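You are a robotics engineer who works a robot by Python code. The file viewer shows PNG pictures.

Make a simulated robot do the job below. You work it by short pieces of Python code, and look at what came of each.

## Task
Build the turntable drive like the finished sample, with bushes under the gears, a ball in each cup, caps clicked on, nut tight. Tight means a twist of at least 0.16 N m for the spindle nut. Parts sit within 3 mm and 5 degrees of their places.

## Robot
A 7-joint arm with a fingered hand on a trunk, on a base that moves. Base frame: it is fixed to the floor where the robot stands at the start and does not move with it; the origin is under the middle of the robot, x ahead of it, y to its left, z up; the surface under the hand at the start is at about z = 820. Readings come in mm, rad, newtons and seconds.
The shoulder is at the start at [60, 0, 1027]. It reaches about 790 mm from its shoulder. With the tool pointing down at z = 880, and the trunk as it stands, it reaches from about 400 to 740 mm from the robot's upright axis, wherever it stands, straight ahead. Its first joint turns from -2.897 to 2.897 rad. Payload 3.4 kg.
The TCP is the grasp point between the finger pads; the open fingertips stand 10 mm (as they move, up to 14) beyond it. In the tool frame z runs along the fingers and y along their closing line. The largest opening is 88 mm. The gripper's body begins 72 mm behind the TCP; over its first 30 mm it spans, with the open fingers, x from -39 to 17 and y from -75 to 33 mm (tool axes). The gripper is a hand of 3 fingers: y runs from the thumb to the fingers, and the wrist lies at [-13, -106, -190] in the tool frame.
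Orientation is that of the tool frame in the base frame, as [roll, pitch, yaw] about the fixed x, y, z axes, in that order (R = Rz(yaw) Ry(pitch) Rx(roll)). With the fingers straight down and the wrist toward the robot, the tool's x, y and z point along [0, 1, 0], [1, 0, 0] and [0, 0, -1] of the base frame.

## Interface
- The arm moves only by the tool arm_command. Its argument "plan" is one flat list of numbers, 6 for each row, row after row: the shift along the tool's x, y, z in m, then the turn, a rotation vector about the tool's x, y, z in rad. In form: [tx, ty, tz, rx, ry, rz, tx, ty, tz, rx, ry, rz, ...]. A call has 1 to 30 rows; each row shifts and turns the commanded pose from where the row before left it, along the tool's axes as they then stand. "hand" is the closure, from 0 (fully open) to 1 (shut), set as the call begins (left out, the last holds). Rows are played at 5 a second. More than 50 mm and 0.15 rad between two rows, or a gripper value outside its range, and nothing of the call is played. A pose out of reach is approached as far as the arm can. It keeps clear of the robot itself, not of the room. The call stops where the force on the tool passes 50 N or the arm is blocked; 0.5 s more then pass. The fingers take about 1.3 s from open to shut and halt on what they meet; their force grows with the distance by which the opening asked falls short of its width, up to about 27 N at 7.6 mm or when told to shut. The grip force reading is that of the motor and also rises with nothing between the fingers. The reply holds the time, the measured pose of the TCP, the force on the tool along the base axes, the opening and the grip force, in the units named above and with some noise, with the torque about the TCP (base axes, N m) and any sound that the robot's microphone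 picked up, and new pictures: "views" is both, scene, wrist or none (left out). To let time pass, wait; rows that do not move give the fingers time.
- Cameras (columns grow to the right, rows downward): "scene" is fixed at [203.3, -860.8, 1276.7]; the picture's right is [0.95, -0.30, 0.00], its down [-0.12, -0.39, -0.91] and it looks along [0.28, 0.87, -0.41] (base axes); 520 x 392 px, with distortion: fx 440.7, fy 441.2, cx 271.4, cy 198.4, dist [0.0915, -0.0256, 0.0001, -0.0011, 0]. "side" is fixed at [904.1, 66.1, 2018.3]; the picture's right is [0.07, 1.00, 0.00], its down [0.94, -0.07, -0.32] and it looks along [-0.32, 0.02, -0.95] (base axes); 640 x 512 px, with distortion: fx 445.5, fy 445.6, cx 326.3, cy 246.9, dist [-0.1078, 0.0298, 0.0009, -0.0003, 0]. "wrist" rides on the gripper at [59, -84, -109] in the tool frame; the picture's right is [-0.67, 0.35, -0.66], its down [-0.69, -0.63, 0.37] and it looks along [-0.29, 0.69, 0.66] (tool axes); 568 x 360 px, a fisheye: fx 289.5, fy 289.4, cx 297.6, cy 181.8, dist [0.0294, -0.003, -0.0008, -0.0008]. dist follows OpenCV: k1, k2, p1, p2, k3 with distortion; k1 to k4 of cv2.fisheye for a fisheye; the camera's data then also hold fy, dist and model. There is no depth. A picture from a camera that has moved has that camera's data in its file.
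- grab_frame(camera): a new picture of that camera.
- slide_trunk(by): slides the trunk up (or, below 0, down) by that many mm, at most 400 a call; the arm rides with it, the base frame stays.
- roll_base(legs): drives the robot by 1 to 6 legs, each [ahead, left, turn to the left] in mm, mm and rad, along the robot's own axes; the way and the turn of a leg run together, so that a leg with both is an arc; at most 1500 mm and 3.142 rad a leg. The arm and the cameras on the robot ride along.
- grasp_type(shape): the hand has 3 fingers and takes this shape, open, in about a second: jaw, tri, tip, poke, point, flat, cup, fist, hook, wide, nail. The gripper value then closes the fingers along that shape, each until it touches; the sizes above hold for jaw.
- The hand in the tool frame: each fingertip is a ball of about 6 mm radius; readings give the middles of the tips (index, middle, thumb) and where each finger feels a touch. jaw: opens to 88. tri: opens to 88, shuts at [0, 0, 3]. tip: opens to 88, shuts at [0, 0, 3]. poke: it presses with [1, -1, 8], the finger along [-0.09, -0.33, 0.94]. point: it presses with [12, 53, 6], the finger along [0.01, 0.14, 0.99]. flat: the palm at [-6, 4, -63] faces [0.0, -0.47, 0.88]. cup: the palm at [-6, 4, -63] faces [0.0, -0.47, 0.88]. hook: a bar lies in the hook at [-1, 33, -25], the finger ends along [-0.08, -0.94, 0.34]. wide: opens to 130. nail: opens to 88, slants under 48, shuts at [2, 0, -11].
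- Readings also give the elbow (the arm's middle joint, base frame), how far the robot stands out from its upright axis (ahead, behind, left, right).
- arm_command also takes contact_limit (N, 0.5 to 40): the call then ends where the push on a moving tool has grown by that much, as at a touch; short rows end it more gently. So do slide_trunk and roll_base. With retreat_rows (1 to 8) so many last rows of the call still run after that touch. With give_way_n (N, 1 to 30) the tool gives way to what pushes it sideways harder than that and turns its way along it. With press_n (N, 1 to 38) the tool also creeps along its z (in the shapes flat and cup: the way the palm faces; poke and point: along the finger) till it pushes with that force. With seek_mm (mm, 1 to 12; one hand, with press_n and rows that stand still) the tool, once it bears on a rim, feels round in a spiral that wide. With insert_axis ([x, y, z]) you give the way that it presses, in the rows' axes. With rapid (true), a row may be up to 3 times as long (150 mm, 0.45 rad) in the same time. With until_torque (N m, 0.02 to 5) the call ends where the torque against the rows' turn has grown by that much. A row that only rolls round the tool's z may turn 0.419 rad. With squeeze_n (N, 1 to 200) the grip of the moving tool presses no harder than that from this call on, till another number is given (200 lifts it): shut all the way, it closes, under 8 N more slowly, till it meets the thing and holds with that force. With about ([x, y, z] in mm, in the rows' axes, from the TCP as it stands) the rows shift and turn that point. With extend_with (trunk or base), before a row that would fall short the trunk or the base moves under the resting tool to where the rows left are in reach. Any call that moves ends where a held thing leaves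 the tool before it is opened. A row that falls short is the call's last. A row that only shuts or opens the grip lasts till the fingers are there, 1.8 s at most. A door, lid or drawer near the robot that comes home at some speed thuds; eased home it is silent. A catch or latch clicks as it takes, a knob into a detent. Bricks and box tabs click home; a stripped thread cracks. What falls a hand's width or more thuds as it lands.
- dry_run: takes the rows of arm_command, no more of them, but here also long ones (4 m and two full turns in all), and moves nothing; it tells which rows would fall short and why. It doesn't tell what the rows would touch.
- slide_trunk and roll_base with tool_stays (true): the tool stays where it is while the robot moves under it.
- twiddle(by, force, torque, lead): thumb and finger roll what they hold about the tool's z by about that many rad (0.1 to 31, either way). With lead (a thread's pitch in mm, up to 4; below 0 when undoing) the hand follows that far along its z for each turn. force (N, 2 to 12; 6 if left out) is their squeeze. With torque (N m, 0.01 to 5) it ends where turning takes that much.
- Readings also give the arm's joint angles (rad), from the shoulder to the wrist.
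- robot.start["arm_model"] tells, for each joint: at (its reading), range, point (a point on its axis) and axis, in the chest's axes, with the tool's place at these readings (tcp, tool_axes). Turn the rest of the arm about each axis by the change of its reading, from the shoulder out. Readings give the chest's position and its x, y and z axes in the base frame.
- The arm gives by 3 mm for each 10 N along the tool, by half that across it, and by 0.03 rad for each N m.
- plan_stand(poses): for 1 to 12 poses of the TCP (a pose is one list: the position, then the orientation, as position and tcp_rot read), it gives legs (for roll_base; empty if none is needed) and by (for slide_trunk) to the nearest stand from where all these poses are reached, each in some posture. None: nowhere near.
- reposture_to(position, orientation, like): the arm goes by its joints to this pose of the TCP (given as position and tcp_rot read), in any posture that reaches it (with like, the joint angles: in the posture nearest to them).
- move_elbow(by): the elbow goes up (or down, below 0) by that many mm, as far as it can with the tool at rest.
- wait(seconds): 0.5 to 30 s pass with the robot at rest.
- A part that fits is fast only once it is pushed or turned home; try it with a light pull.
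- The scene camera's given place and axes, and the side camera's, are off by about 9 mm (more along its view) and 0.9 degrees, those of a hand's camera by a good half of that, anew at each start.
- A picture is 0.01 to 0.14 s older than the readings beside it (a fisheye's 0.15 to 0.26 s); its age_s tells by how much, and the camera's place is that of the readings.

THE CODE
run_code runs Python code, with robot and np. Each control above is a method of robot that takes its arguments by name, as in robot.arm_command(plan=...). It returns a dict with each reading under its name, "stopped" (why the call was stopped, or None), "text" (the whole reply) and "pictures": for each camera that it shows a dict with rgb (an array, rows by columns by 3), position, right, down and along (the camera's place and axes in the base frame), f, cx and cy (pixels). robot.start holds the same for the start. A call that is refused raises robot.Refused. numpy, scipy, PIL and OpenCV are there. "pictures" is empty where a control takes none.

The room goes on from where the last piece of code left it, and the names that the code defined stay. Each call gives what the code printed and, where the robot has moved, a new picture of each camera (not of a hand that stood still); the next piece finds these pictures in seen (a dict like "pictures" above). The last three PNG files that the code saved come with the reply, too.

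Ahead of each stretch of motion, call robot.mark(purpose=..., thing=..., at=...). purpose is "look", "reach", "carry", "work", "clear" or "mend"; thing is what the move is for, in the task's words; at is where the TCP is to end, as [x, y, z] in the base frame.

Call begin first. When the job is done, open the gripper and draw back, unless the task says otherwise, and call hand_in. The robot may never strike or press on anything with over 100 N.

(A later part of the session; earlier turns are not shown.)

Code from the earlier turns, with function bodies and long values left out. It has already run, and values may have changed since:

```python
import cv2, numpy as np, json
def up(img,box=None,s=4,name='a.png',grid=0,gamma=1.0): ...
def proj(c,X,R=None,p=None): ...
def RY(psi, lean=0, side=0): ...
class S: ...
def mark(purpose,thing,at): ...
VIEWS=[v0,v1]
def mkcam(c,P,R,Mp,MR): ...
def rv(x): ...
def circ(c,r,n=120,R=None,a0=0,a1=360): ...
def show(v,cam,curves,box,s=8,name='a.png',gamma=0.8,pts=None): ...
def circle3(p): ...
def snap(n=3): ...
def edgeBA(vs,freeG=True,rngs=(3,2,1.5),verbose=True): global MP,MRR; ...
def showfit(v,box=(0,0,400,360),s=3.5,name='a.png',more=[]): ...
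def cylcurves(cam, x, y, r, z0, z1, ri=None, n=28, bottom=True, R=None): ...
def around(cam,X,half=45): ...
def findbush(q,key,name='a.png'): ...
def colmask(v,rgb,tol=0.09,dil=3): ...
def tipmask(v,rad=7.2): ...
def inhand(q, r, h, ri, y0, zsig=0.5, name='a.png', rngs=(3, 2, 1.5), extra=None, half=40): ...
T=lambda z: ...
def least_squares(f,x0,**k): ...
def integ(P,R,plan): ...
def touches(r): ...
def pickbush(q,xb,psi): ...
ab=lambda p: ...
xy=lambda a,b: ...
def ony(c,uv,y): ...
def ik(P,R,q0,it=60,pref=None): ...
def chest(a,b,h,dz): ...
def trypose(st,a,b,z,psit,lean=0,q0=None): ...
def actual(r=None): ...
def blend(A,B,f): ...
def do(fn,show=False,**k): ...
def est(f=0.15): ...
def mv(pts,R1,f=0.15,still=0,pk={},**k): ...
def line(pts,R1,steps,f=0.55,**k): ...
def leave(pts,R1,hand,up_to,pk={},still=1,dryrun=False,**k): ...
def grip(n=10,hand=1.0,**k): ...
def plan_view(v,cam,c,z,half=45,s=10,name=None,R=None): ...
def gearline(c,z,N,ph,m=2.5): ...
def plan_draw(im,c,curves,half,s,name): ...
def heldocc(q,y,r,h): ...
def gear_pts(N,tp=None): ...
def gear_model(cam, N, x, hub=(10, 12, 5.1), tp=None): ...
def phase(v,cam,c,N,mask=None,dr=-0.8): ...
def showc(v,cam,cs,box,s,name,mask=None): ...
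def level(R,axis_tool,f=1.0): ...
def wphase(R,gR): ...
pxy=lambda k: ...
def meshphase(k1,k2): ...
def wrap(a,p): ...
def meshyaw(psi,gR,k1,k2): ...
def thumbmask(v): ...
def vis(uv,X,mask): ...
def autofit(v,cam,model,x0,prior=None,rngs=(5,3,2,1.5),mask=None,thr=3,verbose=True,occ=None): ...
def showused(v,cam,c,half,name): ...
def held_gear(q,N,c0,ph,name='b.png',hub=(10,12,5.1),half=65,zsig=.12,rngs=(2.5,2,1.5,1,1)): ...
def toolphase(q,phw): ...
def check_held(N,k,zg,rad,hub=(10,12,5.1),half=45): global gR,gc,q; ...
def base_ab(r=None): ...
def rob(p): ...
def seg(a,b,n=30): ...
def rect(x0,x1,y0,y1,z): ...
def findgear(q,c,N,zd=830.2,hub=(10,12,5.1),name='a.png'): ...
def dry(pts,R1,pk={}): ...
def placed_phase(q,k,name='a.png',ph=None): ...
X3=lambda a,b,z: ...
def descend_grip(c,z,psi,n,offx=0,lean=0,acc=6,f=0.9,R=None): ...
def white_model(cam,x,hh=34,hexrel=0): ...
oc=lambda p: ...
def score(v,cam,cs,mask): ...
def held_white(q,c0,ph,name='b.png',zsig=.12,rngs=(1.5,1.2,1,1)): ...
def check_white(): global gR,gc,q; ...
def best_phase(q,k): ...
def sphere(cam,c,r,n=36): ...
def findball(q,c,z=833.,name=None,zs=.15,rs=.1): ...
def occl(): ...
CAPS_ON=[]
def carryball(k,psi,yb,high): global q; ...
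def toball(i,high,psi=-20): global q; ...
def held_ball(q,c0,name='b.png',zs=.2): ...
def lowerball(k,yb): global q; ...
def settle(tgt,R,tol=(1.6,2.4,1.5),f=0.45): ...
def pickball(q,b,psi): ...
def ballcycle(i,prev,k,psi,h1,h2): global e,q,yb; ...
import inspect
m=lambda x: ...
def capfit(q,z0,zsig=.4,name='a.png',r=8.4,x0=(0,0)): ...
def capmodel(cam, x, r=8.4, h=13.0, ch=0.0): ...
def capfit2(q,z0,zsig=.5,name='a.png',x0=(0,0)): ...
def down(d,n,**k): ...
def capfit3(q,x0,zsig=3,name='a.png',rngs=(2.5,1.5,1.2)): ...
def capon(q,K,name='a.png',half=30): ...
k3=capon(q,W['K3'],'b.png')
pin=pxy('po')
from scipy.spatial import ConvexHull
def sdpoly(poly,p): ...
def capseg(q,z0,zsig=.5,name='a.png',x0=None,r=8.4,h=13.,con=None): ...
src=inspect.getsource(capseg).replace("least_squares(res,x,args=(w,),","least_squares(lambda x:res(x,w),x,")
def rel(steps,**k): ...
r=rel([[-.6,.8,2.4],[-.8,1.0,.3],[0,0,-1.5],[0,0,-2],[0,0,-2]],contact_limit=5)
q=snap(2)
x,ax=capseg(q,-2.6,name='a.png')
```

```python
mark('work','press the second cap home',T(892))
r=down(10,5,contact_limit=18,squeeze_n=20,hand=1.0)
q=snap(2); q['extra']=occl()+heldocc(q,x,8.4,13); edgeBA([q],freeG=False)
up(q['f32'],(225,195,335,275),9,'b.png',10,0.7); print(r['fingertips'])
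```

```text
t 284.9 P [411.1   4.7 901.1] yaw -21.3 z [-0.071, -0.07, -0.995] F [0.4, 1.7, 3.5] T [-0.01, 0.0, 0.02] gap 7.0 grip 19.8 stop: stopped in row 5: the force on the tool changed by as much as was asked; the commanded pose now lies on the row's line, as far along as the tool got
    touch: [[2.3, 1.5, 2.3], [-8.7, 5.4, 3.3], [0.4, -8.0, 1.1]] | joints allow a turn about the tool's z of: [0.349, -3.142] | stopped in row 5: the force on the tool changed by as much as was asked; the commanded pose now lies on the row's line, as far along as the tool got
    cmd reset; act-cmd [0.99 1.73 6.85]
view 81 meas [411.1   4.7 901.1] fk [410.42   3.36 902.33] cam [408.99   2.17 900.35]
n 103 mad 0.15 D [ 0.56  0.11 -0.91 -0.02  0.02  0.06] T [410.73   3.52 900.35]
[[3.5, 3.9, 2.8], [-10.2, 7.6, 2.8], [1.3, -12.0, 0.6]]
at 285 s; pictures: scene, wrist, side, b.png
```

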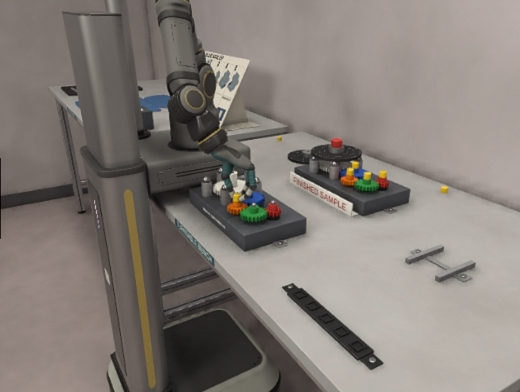

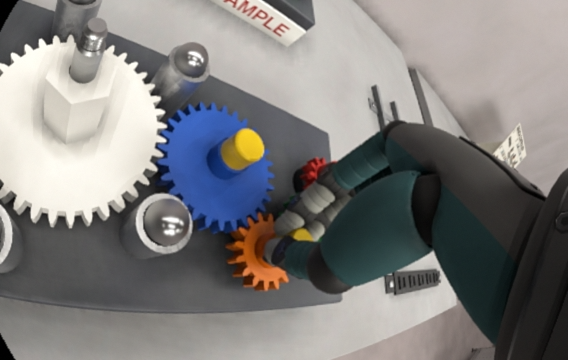

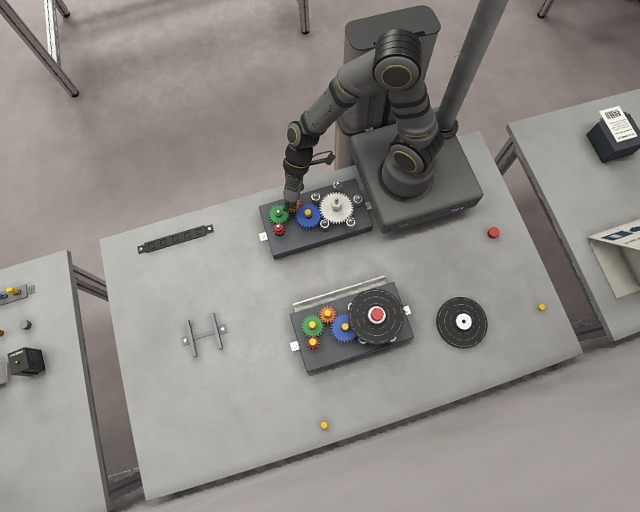

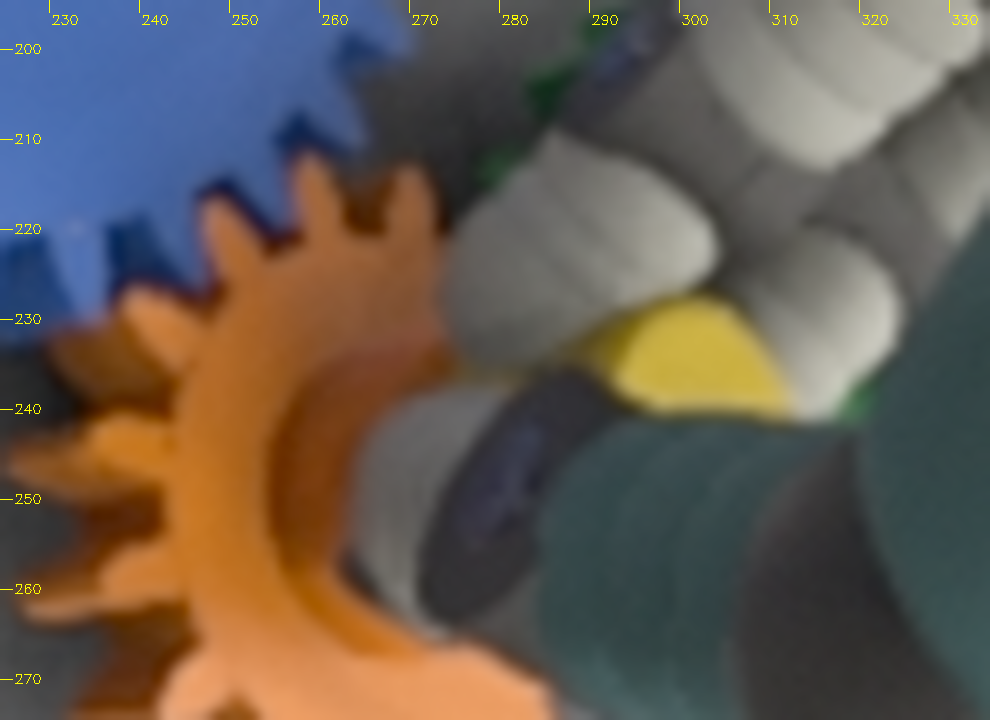

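```python
R=RY(-21.4); tgt=np.r_[pin,905.3]-R@np.array([0.3,0,0])
mark('mend','second cap: take a higher, centred grip',tgt)
do('arm_command',plan=[0.]*6,hand=0.66)
line([tgt],R,[3],f=0.9)
q=snap(3); q['extra']=occl()+[(pin[0],pin[1],11,890,910)]; edgeBA([q],freeG=False); cam=q['cam']
for k in ('po','pb'):
    p=pxy(k); m=lambda x:cylcurves(cam,p[0],p[1],8.4,x[0],x[0]+13,n=40)
    z=autofit(q,cam,m,[893],mask=thumbmask(q),rngs=(3,2,1.5)); show(q,cam,m(z),around(cam,np.r_[p,897],30),12,k+'.png')
print(q['T'][1].T@(np.r_[pin,905.3]-q['T'][0]))
```

```text
t 287.3 P [411.1   4.3 901.2] yaw -21.4 z [-0.069, -0.069, -0.995] F [-0.5, -0.6, 0.4] T [-0.03, 0.0, 0.0] gap 29.4 grip 0.0 stop: None
    mean force: [0.33, 0.97, 0.81] | joints allow a turn about the tool's z of: [0.349, -3.142]
    act-cmd [ 0.39 -0.29  0.09]
t 288.5 P [403.6  -1.3 905.7] yaw -21.4 z [0.002, -0.004, -1.0] F [-0.4, -0.7, 0.4] T [-0.01, -0.02, -0.02] gap 29.1 grip 0.1 stop: None
    joints allow a turn about the tool's z of: [0.524, -2.967]
    act-cmd [-2.05 -0.64  0.52]
    aim [406.07  -1.17 905.3 ] act-aim [-2.4  -0.38  0.44]
view 82 meas [403.6  -1.3 905.7] fk [404.85  -1.8  905.98] cam [402.94  -3.84 904.41]
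n 108 mad 0.23 D [ 1.23  0.28 -1.27 -0.04  0.02  0.09] T [405.02  -2.04 904.09]
autofit [893.63] n 50 mad 0.53
autofit [892.31] n 66 mad 0.24
[ 1.49  0.67 -1.21]
at 289 s; pictures: scene, wrist, side, po.png, pb.png
```

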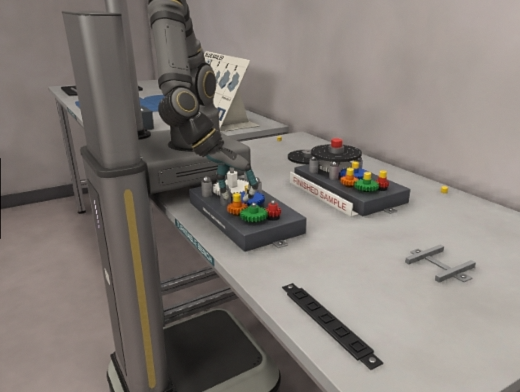

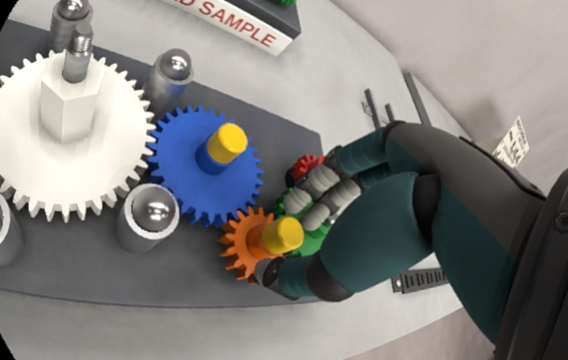

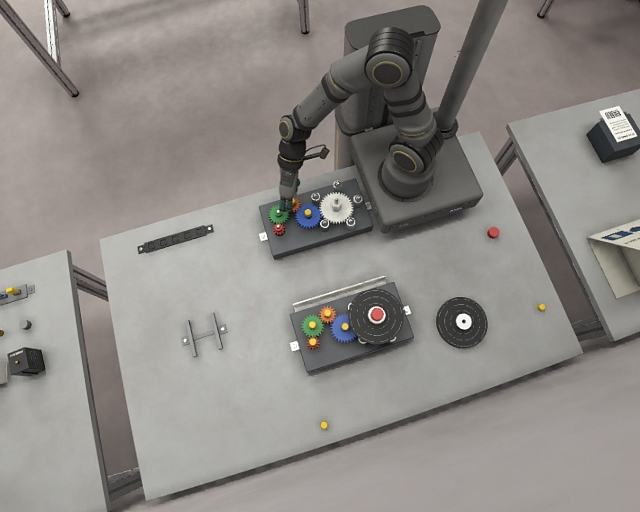

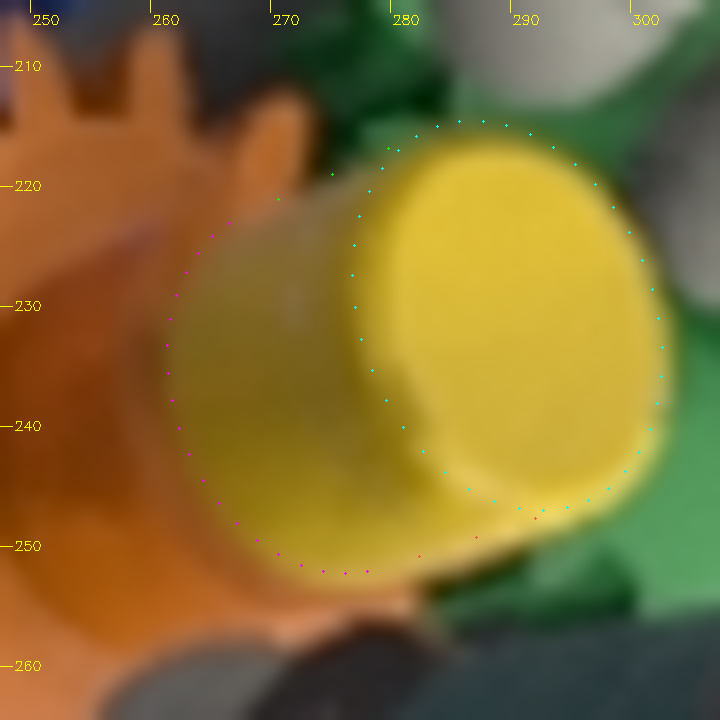

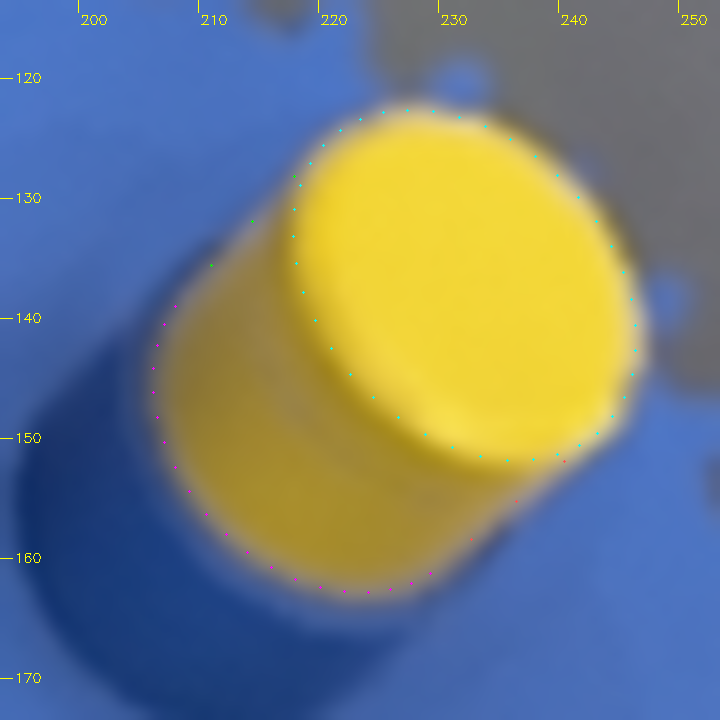

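```python
mark('work','press the second cap home',np.r_[pin,902])
r=do('arm_command',plan=[0.0005,0.0003,-0.0006,0,0,0]+[0.]*6*3,hand=1.0,squeeze_n=22)
if r['grip_force']<15: r=grip(22)
print(r['fingertips'])
r=down(12,6,contact_limit=24)
print(r['fingertips'],r.get('heard'))
q=snap(2); q['extra']=occl()+heldocc(q,[0,0,-3],8.4,13); edgeBA([q],freeG=False)
up(q['f32'],(225,195,335,275),9,'b.png',10,0.7)
```

```text
t 290.6 P [405.7  -1.4 906.6] yaw -21.4 z [0.002, -0.004, -1.0] F [-0.9, 0.8, 0.2] T [-0.01, 0.02, 0.02] gap 9.0 grip 18.1 stop: None
    mean force: [-0.81, 0.55, 0.26] | touch: [[4.5, 9.1, 3.0], [-5.7, 5.6, 3.8], [0.1, -6.3, 2.0]] | joints allow a turn about the tool's z of: [0.524, -2.967]
    act-cmd [-0.95 -0.88  0.96]
[[5.7, 11.8, 2.9], [-9.1, 8.5, 3.2], [0.4, -10.2, 1.9]]
t 292.1 P [404.8  -2.5 899.2] yaw -21.5 z [-0.0, -0.005, -1.0] F [-4.7, 3.6, 18.9] T [0.03, -0.05, -0.01] gap 8.3 grip 21.7 stop: None
    touch: [[6.8, 8.7, 3.7], [-5.3, 4.0, 4.2], [-0.4, -6.1, 0.9]] | joints allow a turn about the tool's z of: [0.524, -2.967] | heard: snap
    act-cmd [-2.13 -1.21  5.77]
[[8.4, 10.3, 2.6], [-9.5, 6.4, 1.6], [0.2, -10.3, 1.1]] snap
view 83 meas [404.8  -2.5 899.2] fk [404.13  -1.29 900.47] cam [403.43  -3.34 900.29]
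n 103 mad 0.16 D [ 0.62  0.27 -0.32 -0.01 -0.03  0.06] T [404.74  -2.11 899.67]
at 292 s; pictures: scene, wrist, side, b.png
```

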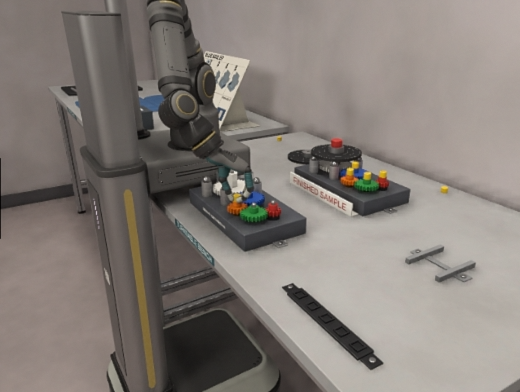

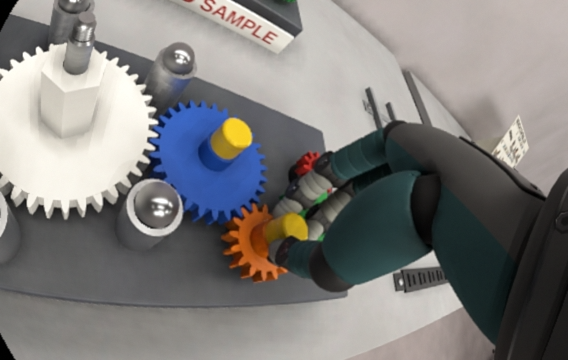

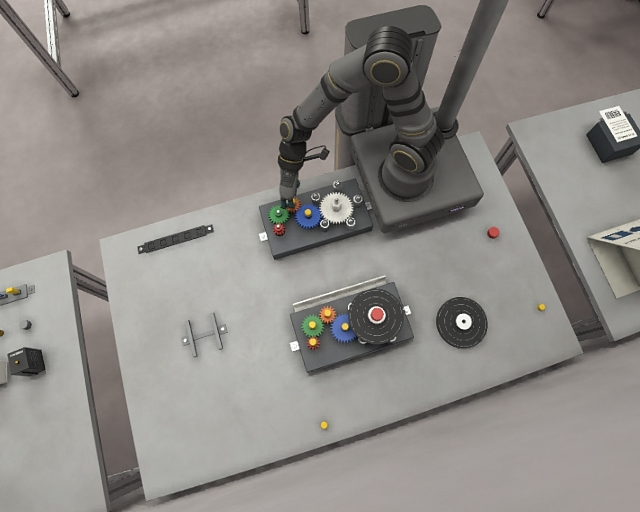

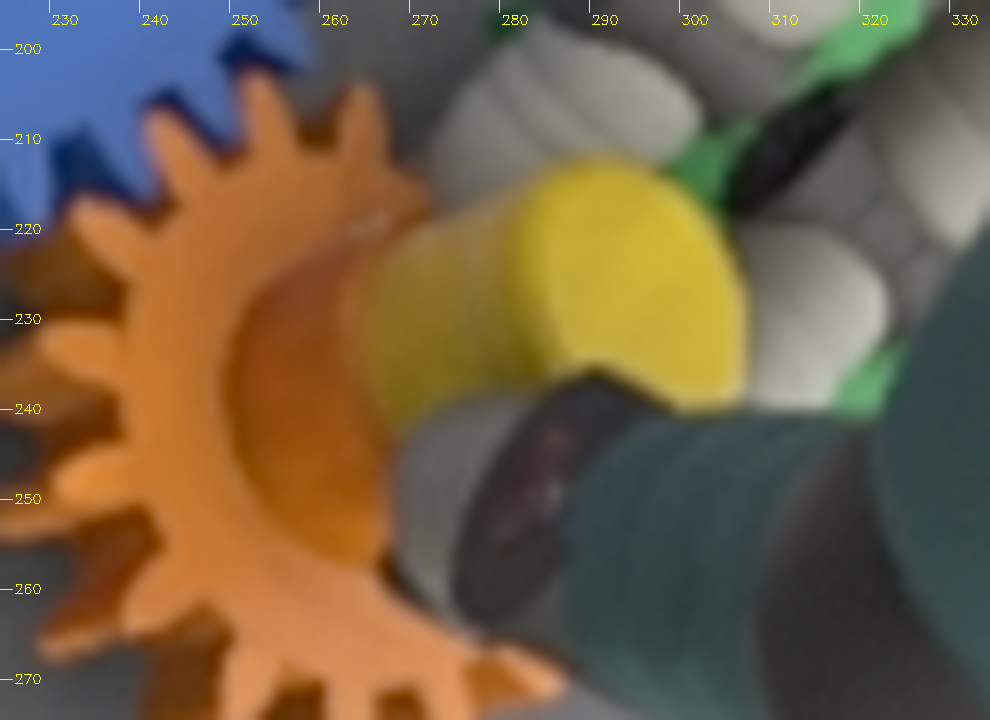

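```python
mark('work','light pull on the second cap',actual()[0]+[0,0,2])
r=down(-8.6,3)
CAPS_ON.append('po')
R3=RY(-36+13.6); P=actual()[0]
pts3=[[P[0],P[1],950],X3(600,-190,965),X3(860,-190,955),np.r_[k3,880],np.r_[k3,832.5]]
rr=dry(pts3,R3,pk=dict(acc=12)); print(rr['text'])
```

```text
t 293.4 P [404.3  -1.2 901.5] yaw -21.5 z [0.001, -0.004, -1.0] F [-1.1, 0.0, 0.3] T [-0.02, 0.02, 0.03] gap 7.5 grip 16.6 stop: None
    touch: [[4.2, 9.8, 1.7], [-6.3, 4.3, 2.6], [-1.2, -6.8, 1.2]] | joints allow a turn about the tool's z of: [0.524, -2.967]
    act-cmd [-1.58 -0.05 -0.67]
20 every row is in reach
every row is in reach
fingertips at the last pose, as now bent (base frame): [[1000.0, 45.0, 829.0], [989.0, 35.0, 830.0], [979.0, 49.0, 830.0]]
at 293 s; pictures: scene, wrist, side
```

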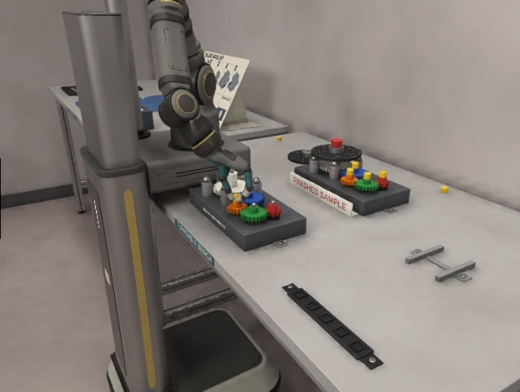

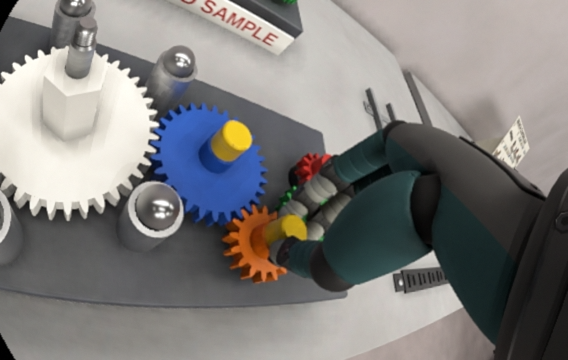

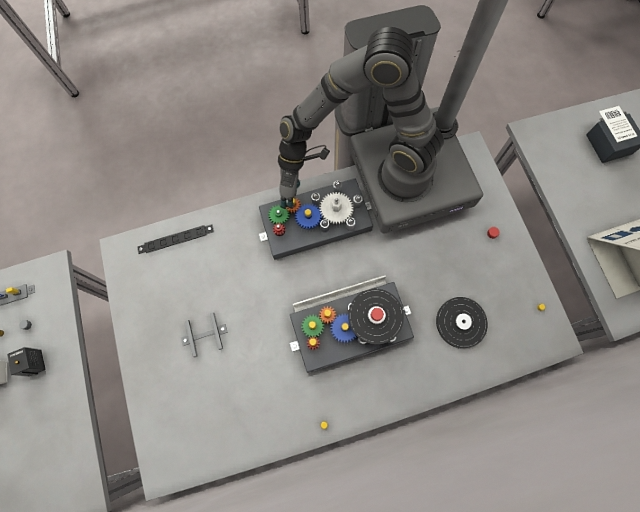

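```python
r=down(-1.8,1)
if r['wrist_force'][2]<-1.5:
    P=actual()[0]
    mark('clear','second cap',P)
    do('arm_command',plan=[0.]*6,hand=0.62)
    mark('reach','third cap',np.r_[k3,831.5])
    pts3=[[P[0],P[1],950],X3(600,-190,965),X3(860,-190,955),np.r_[k3,885],np.r_[k3,845]]
    mv(pts3,R3,f=0.5,hand=0.58,pk=dict(acc=12))
    q=snap(3); P,Rq=q['T']; k3b=capon(q,k3); print(P,Rq.T@(np.r_[k3b,831.6]-P))
```

```text
t 294.3 P [404.9  -1.6 902.1] yaw -21.5 z [-0.001, -0.004, -1.0] F [-4.2, 1.8, 0.4] T [-0.01, -0.01, -0.05] gap 8.1 grip 21.8 stop: None
    touch: [[8.3, 7.4, 1.4], [-6.1, 4.0, 1.1], [-0.2, -5.7, 0.6]] | joints allow a turn about the tool's z of: [0.524, -2.967]
    act-cmd [-1.99 -0.76 -1.93]
at 294 s; pictures: scene, wrist, side
```

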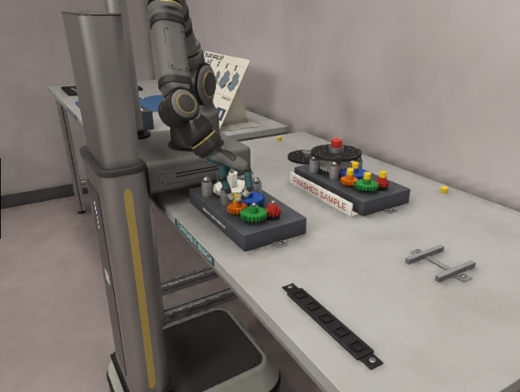

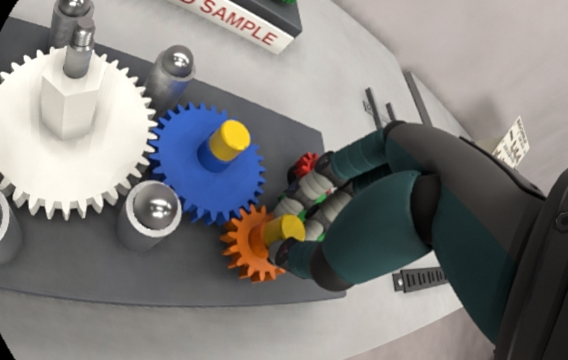

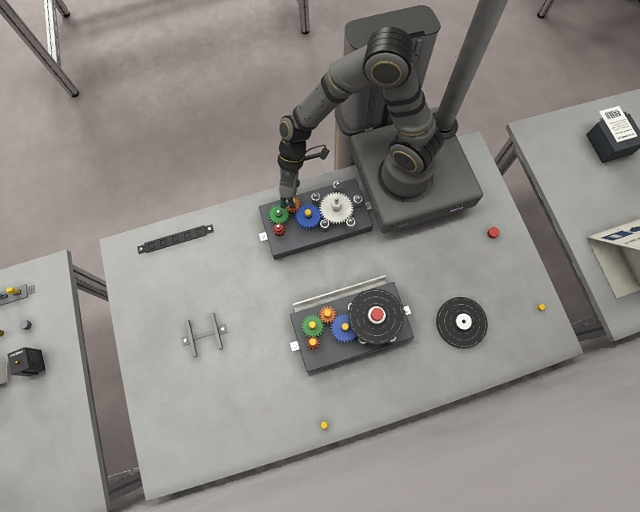

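```python
CAPS_ON.remove('po')
for q in (VIEWS[-1],snap(3)):
    q['extra']=occl()+[(pin[0],pin[1],11,890,910)]; edgeBA([q],freeG=False); cam=q['cam']
    m=lambda x:cylcurves(cam,pin[0]+x[1],pin[1]+x[2],8.4,x[0],x[0]+13,n=40)
    z=autofit(q,cam,m,[892.5,0,0],prior=lambda x:[x[1]/.15,x[2]/.15],mask=thumbmask(q),rngs=(3,2,1.5)); show(q,cam,m(z),around(cam,np.r_[pin,897],30),12,'v%d.png'%len(VIEWS) if q is VIEWS[-1] else 'a.png')
CAPS_ON.append('po')
```

```text
view 84 meas [404.9  -1.6 902.1] fk [404.31  -1.3  902.98] cam [403.06  -2.77 901.64]
n 103 mad 0.16 D [ 0.62  0.27 -0.32 -0.01 -0.03  0.06] T [404.74  -2.11 899.67]
autofit [892.77  -0.1   -0.06] n 32 mad 0.37
n 108 mad 0.20 D [ 0.41 -0.1  -0.52 -0.03 -0.02  0.13] T [404.5   -1.99 901.72]
autofit [892.53  -0.02   0.01] n 36 mad 0.19
at 294 s; pictures: a.png, v85.png
```

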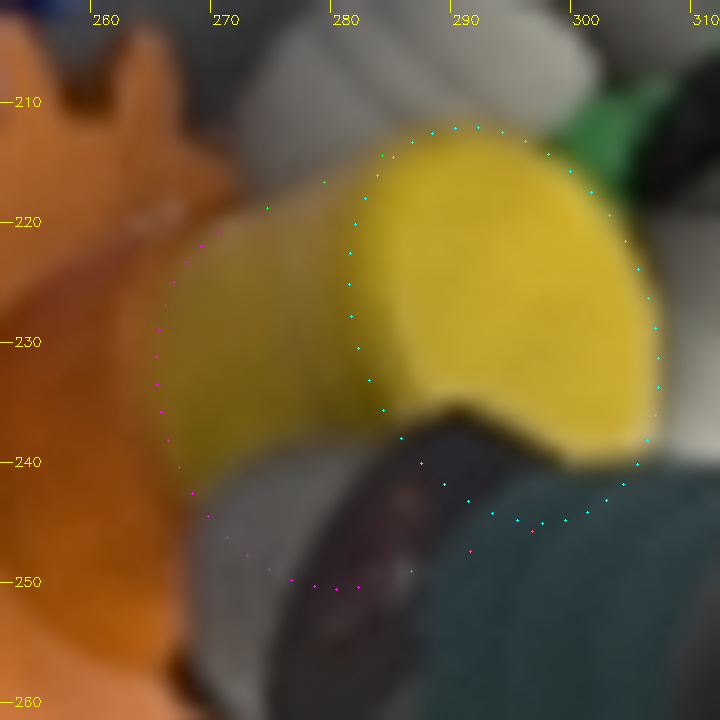

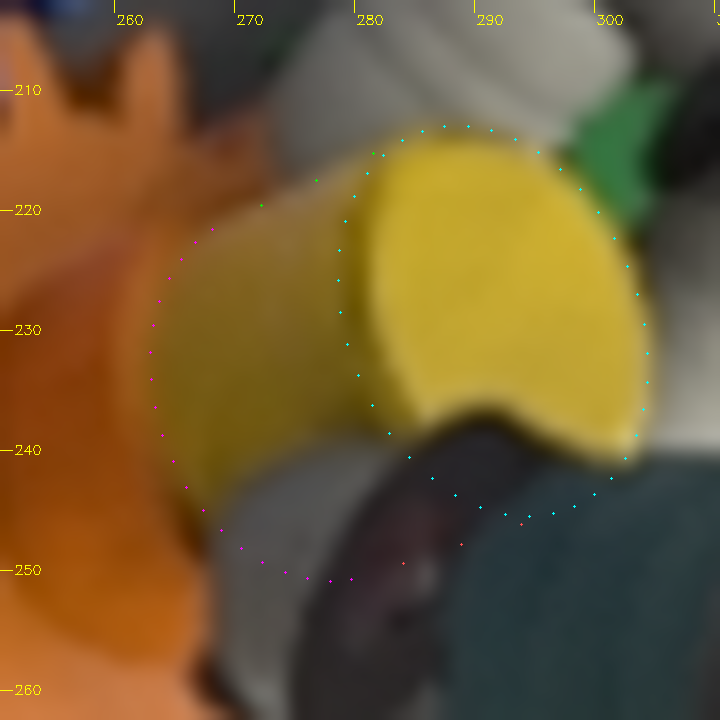

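```python
P=actual()[0]
mark('clear','second cap',P)
do('arm_command',plan=[0.]*6,hand=0.64)
mark('reach','third cap',np.r_[k3,831.5])
pts3=[[P[0],P[1],950],X3(600,-190,965),X3(860,-190,955),np.r_[k3,885],np.r_[k3,836]]
mv(pts3,R3,f=0.5,hand=0.58,pk=dict(acc=12))
q=snap(3); P,Rq=q['T']; k3b=capon(q,k3); print(P,Rq.T@(np.r_[k3b,831.6]-P))
```

```text
t 296.6 P [405.2  -1.6 901.9] yaw -21.4 z [0.001, -0.004, -1.0] F [0.7, -0.6, 0.3] T [-0.02, -0.03, 0.02] gap 30.9 grip 0.0 stop: None
    mean force: [-0.77, 0.53, -0.01] | joints allow a turn about the tool's z of: [0.524, -2.967]
    act-cmd [-1.32 -0.8  -2.17]
t 301.7 P [985.6  46.3 835.7] yaw -22.4 z [-0.0, 0.006, -1.0] F [-0.5, 1.2, 0.7] T [0.01, -0.03, 0.01] gap 34.7 grip 0.2 stop: None
    joints allow a turn about the tool's z of: [0.524, -0.175]
    act-cmd [-2.92 -3.37 -2.3 ]
    n 20 aim [987.89  48.96 836.  ] act-aim [-2.33 -2.54 -1.5 ] q [0.641, 1.381, -0.089, 0.585, 0.171, 0.538, -0.113]
view 85 meas [985.6  46.3 835.7] fk [986.63  46.54 833.5 ] cam [985.02  45.65 834.92]
autofit [985.67  48.78] n 61 mad 0.19
[985.67  48.78] [ 969.5  -184.36]
[985.75  46.16 834.71] [ 2.37 -1.07  3.12]
at 302 s; pictures: scene, wrist, side, a.png
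```

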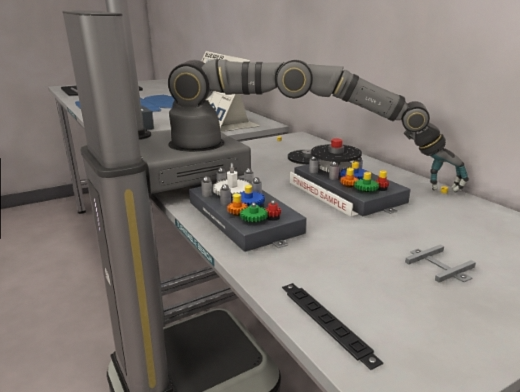

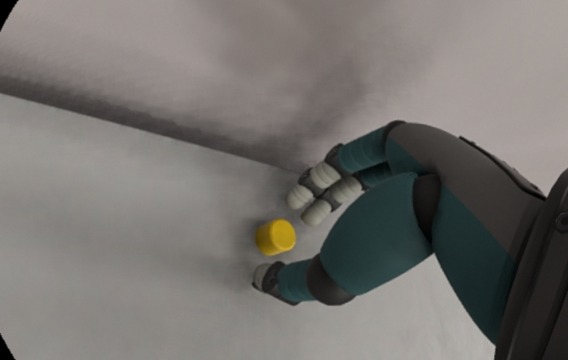

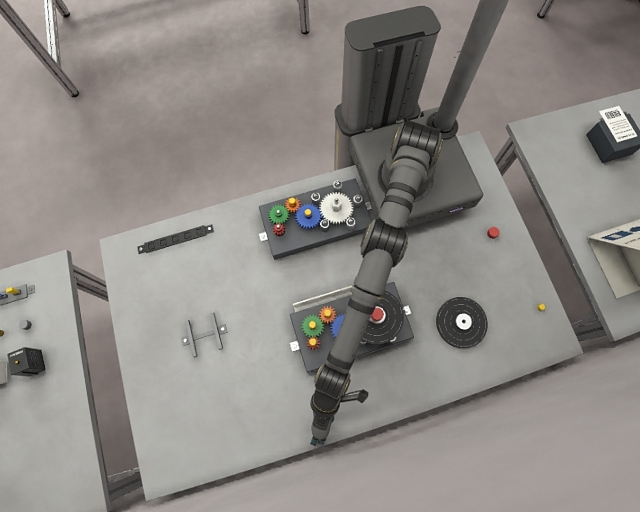

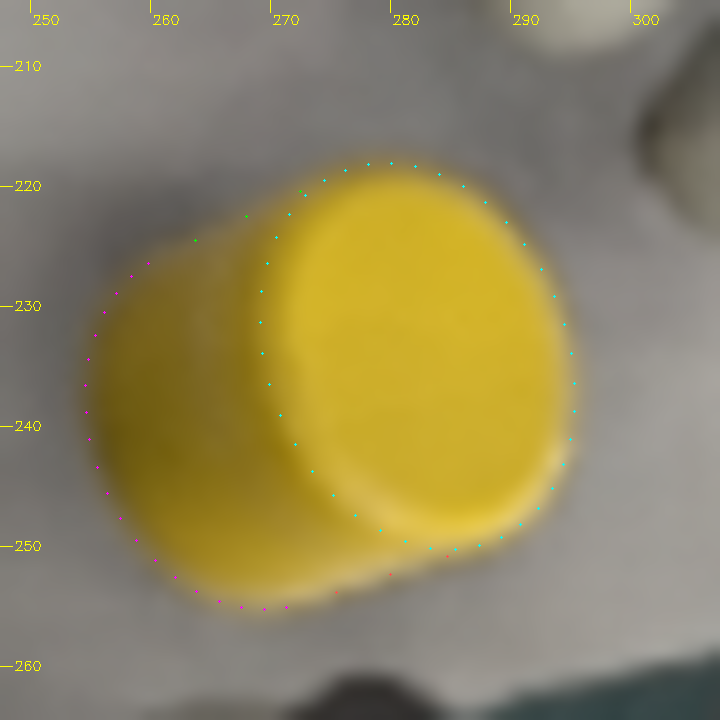

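```python
r=do('arm_command',plan=[0.0014,-0.0006,0.0026,0,0,0]+[0.]*6*5,hand=1.0,squeeze_n=10)
if r['grip_force']<6: r=grip(10)
tt=touches(r); print(r['fingertips'],tt, circle3(tt) if len(tt)==3 else None)
q=snap(3); P,Rq=q['T']; print(P)
x,ax=capseg(q,P[2]-833.3,zsig=.4)
R=RY(-36+13.6); pin=pxy('pg'); off=np.array([0,0.8,13+x[2]]); 
pts=[[P[0],P[1],900],X3(860,-190,960),X3(600,-190,965),T(940),T(905)]
rr=dry(pts,R,pk=dict(acc=12))
```

```text
t 303.5 P [986.9  47.1 833.6] yaw -22.4 z [0.001, 0.005, -1.0] F [1.0, -0.4, 0.3] T [0.02, -0.04, -0.01] gap 7.4 grip 6.7 stop: None
    mean force: [0.22, -0.2, 0.15] | touch: [[4.1, 9.0, 4.1], [-5.0, 6.5, 3.0], [0.7, -6.8, 3.4]] | joints allow a turn about the tool's z of: [0.524, -0.175]
    act-cmd [-1.26 -4.44 -0.99]
[[5.2, 13.1, 4.6], [-8.6, 8.2, 2.8], [0.5, -11.5, 2.8]] [[4.1, 9.0, 4.1], [-5.0, 6.5, 3.0], [0.7, -6.8, 3.4]] (array([1.31, 1.33]), np.float64(8.157027738943716))
view 86 meas [986.9  47.1 833.6] fk [987.73  45.64 832.33] cam [985.11  44.85 831.97]
[986.58  45.86 832.63]
tilt deg [-1.69 -0.9 ] top [ 1.93  1.44 -0.76] | base top [988.65  47.1  833.4 ] bottom [988.94  46.8  820.4 ] axis [ 0.02 -0.02 -1.  ]
19 every row is in reach
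at 304 s; pictures: scene, wrist, side, a.png
```

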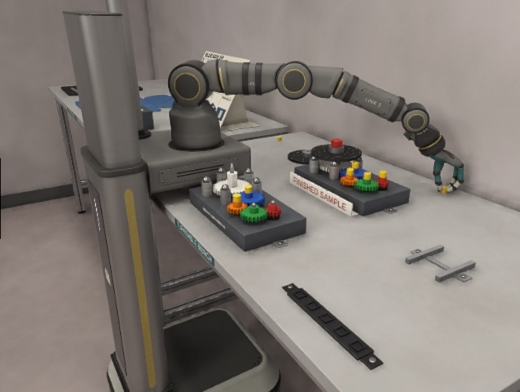

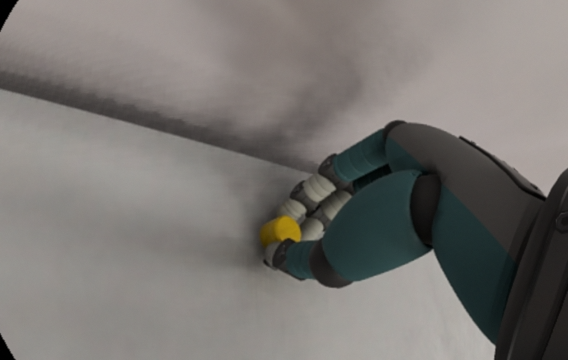

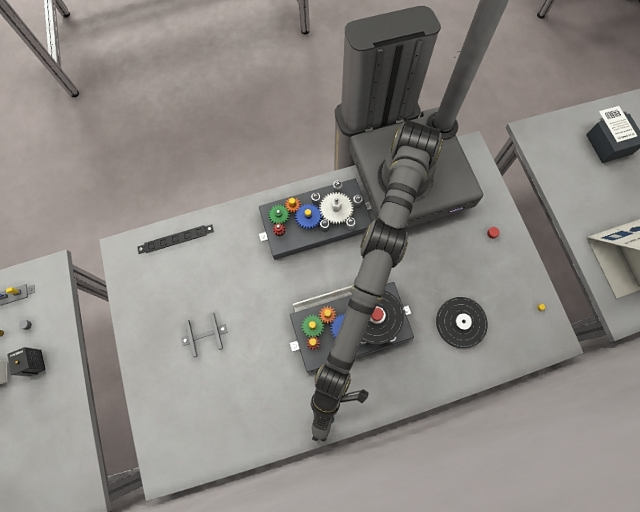

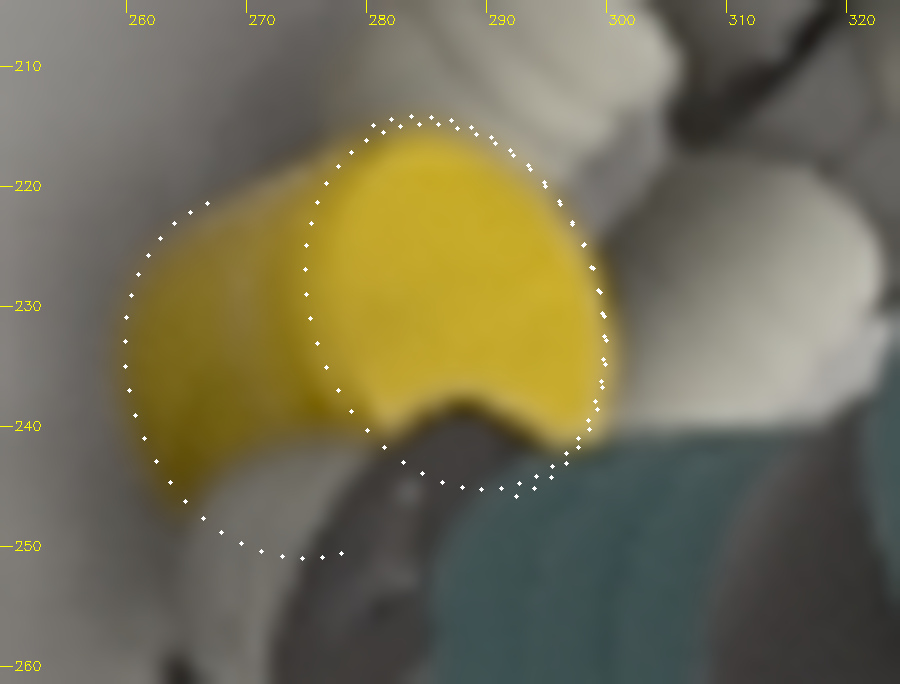

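```python
off=np.array([0.8,1.2,12.2])
pts=[[P[0],P[1],900],X3(860,-190,960),X3(600,-190,965),T(940),T(905)]
mark('carry','third cap onto the green gear pin',T(892))
r=mv(pts,R,f=0.5,pk=dict(acc=12))
q=snap(3); q['extra']=occl()+heldocc(q,[0,0,-2],8.4,13); edgeBA([q],freeG=False)
cc=circle3(touches(r)); print(cc,r['fingertips'])
x,ax=capseg(q,-1.0,zsig=.4,name='b.png')
x2,ax2=capfit3(q,x,zsig=.4,rngs=(2,1.5,1.2)); print(pin)
```

```text
t 308.3 P [429.2 -40.  918.1] yaw -22.4 z [0.001, 0.005, -1.0] F [0.5, 0.5, -0.2] T [0.0, 0.01, 0.03] gap 5.0 grip 9.9 stop: None
    touch: [[5.4, 10.2, 4.1], [-4.7, 5.4, 4.5], [1.3, -6.6, 3.2]] | joints allow a turn about the tool's z of: [0.698, -2.967]
    act-cmd [-2.5  -1.34 -0.53]
    n 19 aim [431.23 -40.72 917.2 ] act-aim [-1.82  0.84  0.43] q [2.389, 0.328, 0.469, 2.201, 0.846, 0.658, -2.009]
view 87 meas [429.2 -40.  918.1] fk [430.73 -39.78 917.36] cam [428.92 -40.98 917.55]
n 81 mad 0.18 D [ 0.31  0.04 -0.31 -0.01 -0.01  0.04] T [429.92 -40.22 917.36]
(array([3.18, 1.84]), np.float64(8.648260229664693)) [[5.2, 13.1, 4.6], [-8.3, 8.0, 4.2], [1.0, -9.2, 3.4]]
tilt deg [ 0.97 -0.39] top [ 2.17  1.26 -1.03] | base top [431.91 -38.69 918.4 ] bottom [431.69 -38.64 905.4 ] axis [-0.02  0.   -1.  ]
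autofit [ 1.98  0.52 -1.26  0.03  0.06] n 40 mad 0.21
tilt deg [1.97 3.59] top [ 1.98  0.52 -1.26] | base top [431.16 -38.58 918.63] bottom [431.06 -37.61 905.66] axis [-0.01  0.07 -1.  ]
[432.64 -40.44]
at 308 s; pictures: scene, wrist, side, b.png, a.png
```

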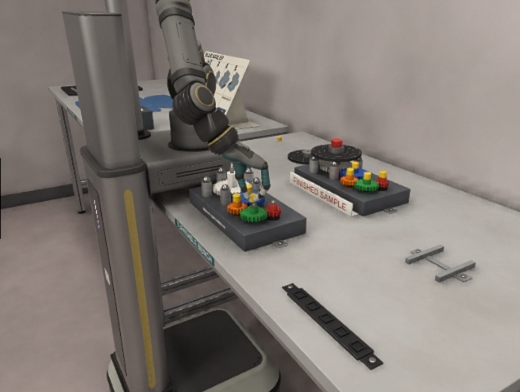

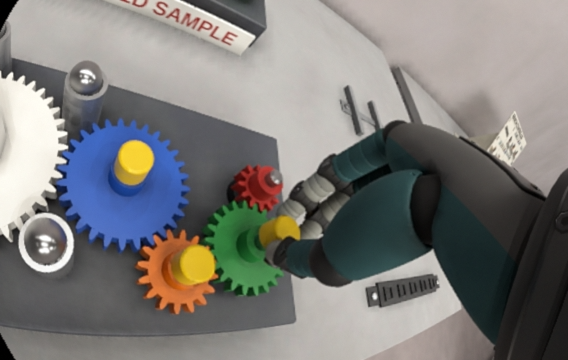

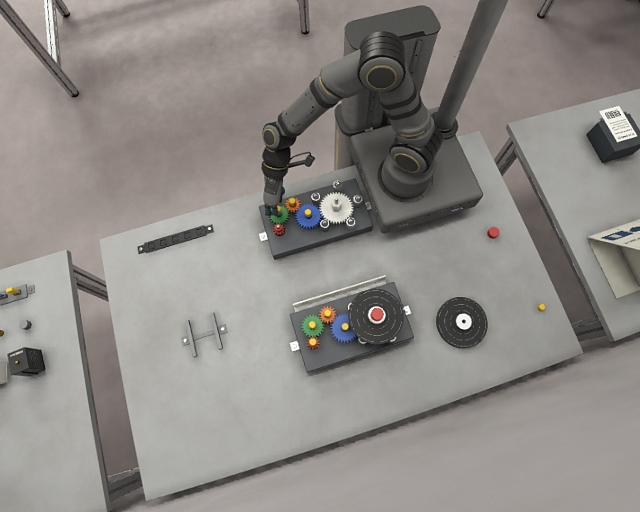

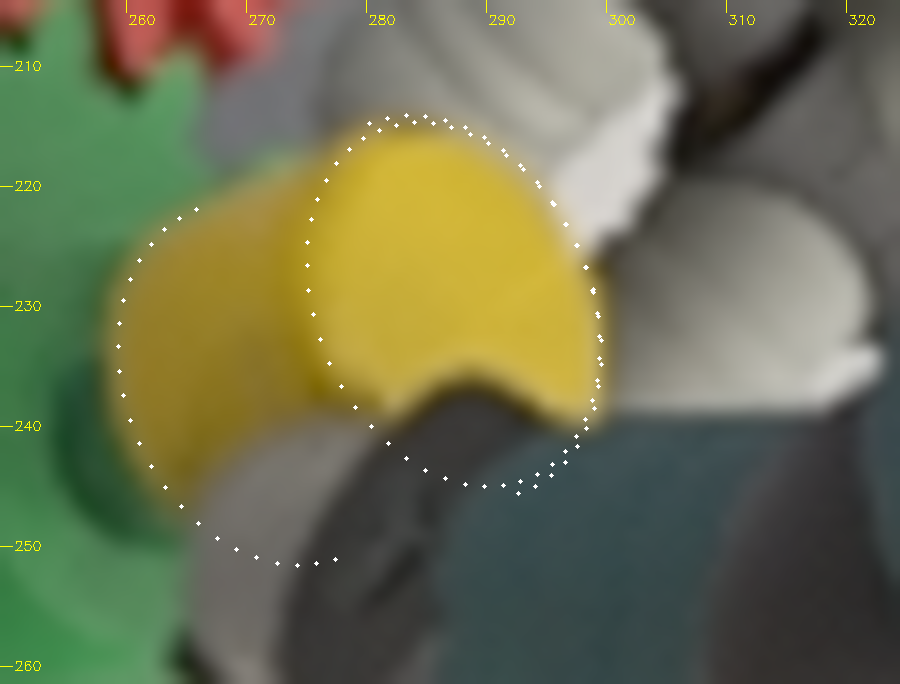

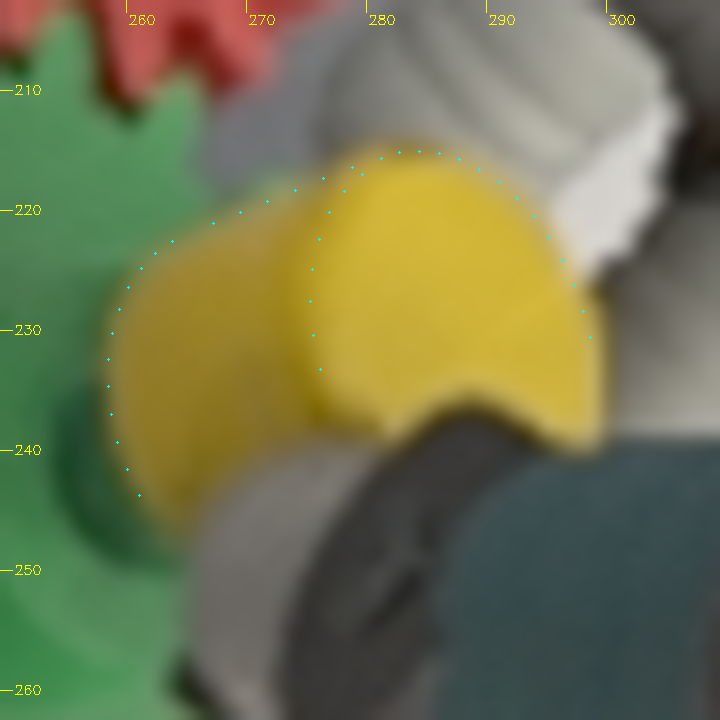

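```python
off=((x[:3]+13*ax)+2*(x2[:3]+13*ax2))/3; print(off)
r=line([T(902)],R,[2],f=0.45)
q=snap(2); q['extra']=occl()+heldocc(q,[0,0,-2],8.4,13); edgeBA([q],freeG=False)
x2,ax2=capfit3(q,x2,zsig=.3,rngs=(2,1.5,1.2)); P,Rq=q['T']; print(P+Rq@off,pin)
```

```text
[ 2.56  0.4  11.79]
t 309.1 P [432.9 -42.  914.3] yaw -22.3 z [-0.0, -0.005, -1.0] F [0.0, -0.5, 0.1] T [0.0, 0.01, 0.01] gap 5.0 grip 10.4 stop: None
    touch: [[4.5, 9.9, 4.2], [-5.2, 4.9, 4.4], [0.6, -6.6, 2.3]] | joints allow a turn about the tool's z of: [0.698, -2.967]
    act-cmd [ 0.42 -0.31 -0.57]
    aim [431.3  -42.66 913.79] act-aim [ 1.14  0.34 -0.24]
view 88 meas [432.9 -42.  914.3] fk [433.09 -42.63 913.  ] cam [431.2  -44.38 911.77]
n 84 mad 0.19 D [-0.95  1.07  1.2   0.03 -0.    0.03] T [431.45 -41.93 914.22]
autofit [ 2.13  0.52 -1.4   0.04  0.05] n 40 mad 0.20
tilt deg [2.49 2.81] top [ 2.13  0.52 -1.4 ] | base top [432.74 -40.15 915.61] bottom [432.45 -39.4  902.64] axis [-0.02  0.06 -1.  ]
[432.79 -39.76 902.42] [432.64 -40.44]
at 309 s; pictures: scene, wrist, side, a.png
```

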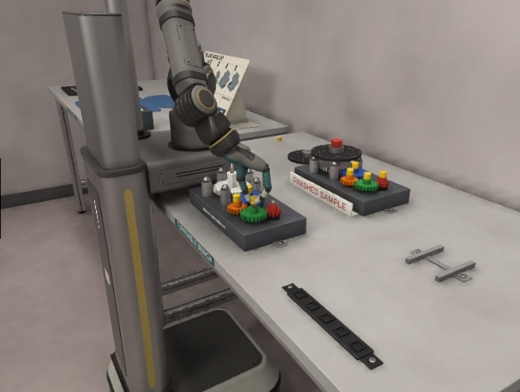

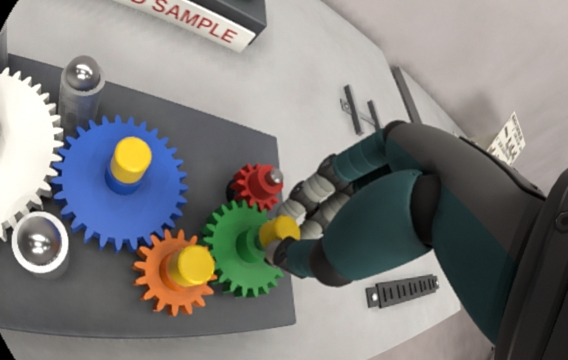

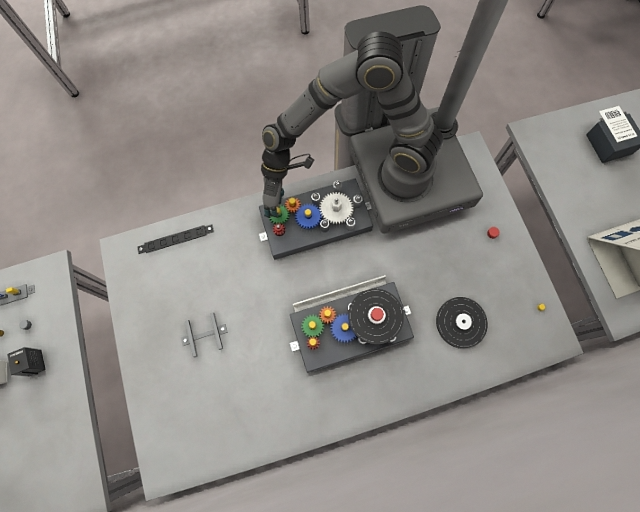

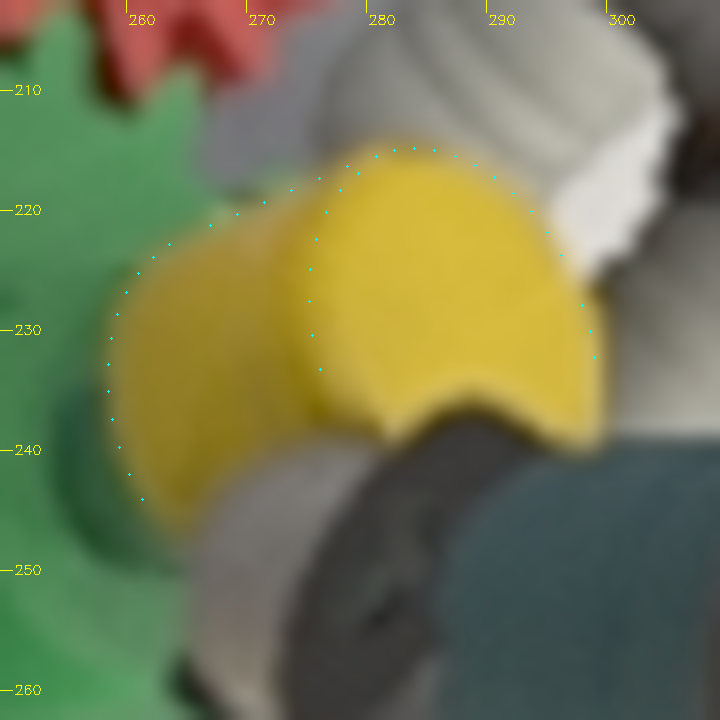

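```python
r=rel([[0,-.5,-2],[0,0,-2.5],[0,0,-3]],contact_limit=5)
if r['stopped'] is None and r['wrist_force'][2]<2 and r['position'][2]<908.5:
    mark('work','press the third cap home',np.r_[pin,902])
    r=down(13,6,contact_limit=24,squeeze_n=22,hand=1.0); print(r['fingertips'],r.get('heard'))
q=snap(2); q['extra']=occl()+heldocc(q,[0,0,-3],8.4,13); edgeBA([q],freeG=False)
up(q['f32'],(225,195,335,275),9,'b.png',10,0.7)
```

```text
t 310.2 P [432.  -43.8 907.2] yaw -22.3 z [-0.001, -0.007, -1.0] F [-1.8, 1.4, 0.1] T [-0.02, 0.02, -0.03] gap 4.9 grip 10.0 stop: None
    touch: [[5.4, 9.4, 3.4], [-5.4, 6.0, 4.0], [-0.1, -7.1, 2.7]] | joints allow a turn about the tool's z of: [0.524, -2.967]
    act-cmd [-0.05 -0.38 -0.2 ]
t 312.0 P [433.6 -44.2 896.6] yaw -22.4 z [0.003, -0.011, -1.0] F [-0.9, -2.8, 14.0] T [0.04, -0.17, -0.02] gap 5.4 grip 22.2 stop: None
    touch: [[5.6, 7.7, 3.5], -, [-4.7, -3.4, -1.6]] | joints allow a turn about the tool's z of: [0.524, -2.967] | heard: snap
    act-cmd [ 1.06 -1.61  2.79]
[[6.9, 8.5, 3.1], [-8.7, 2.2, -1.3], [-7.4, -3.9, 0.0]] snap
view 89 meas [433.6 -44.2 896.6] fk [433.67 -44.04 896.41] cam [431.25 -45.05 895.93]
n 45 mad 0.36 D [-0.16 -0.96  0.86  0.01 -0.01  0.01] T [432.68 -45.39 897.17]
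at 312 s; pictures: scene, wrist, side, b.png
```

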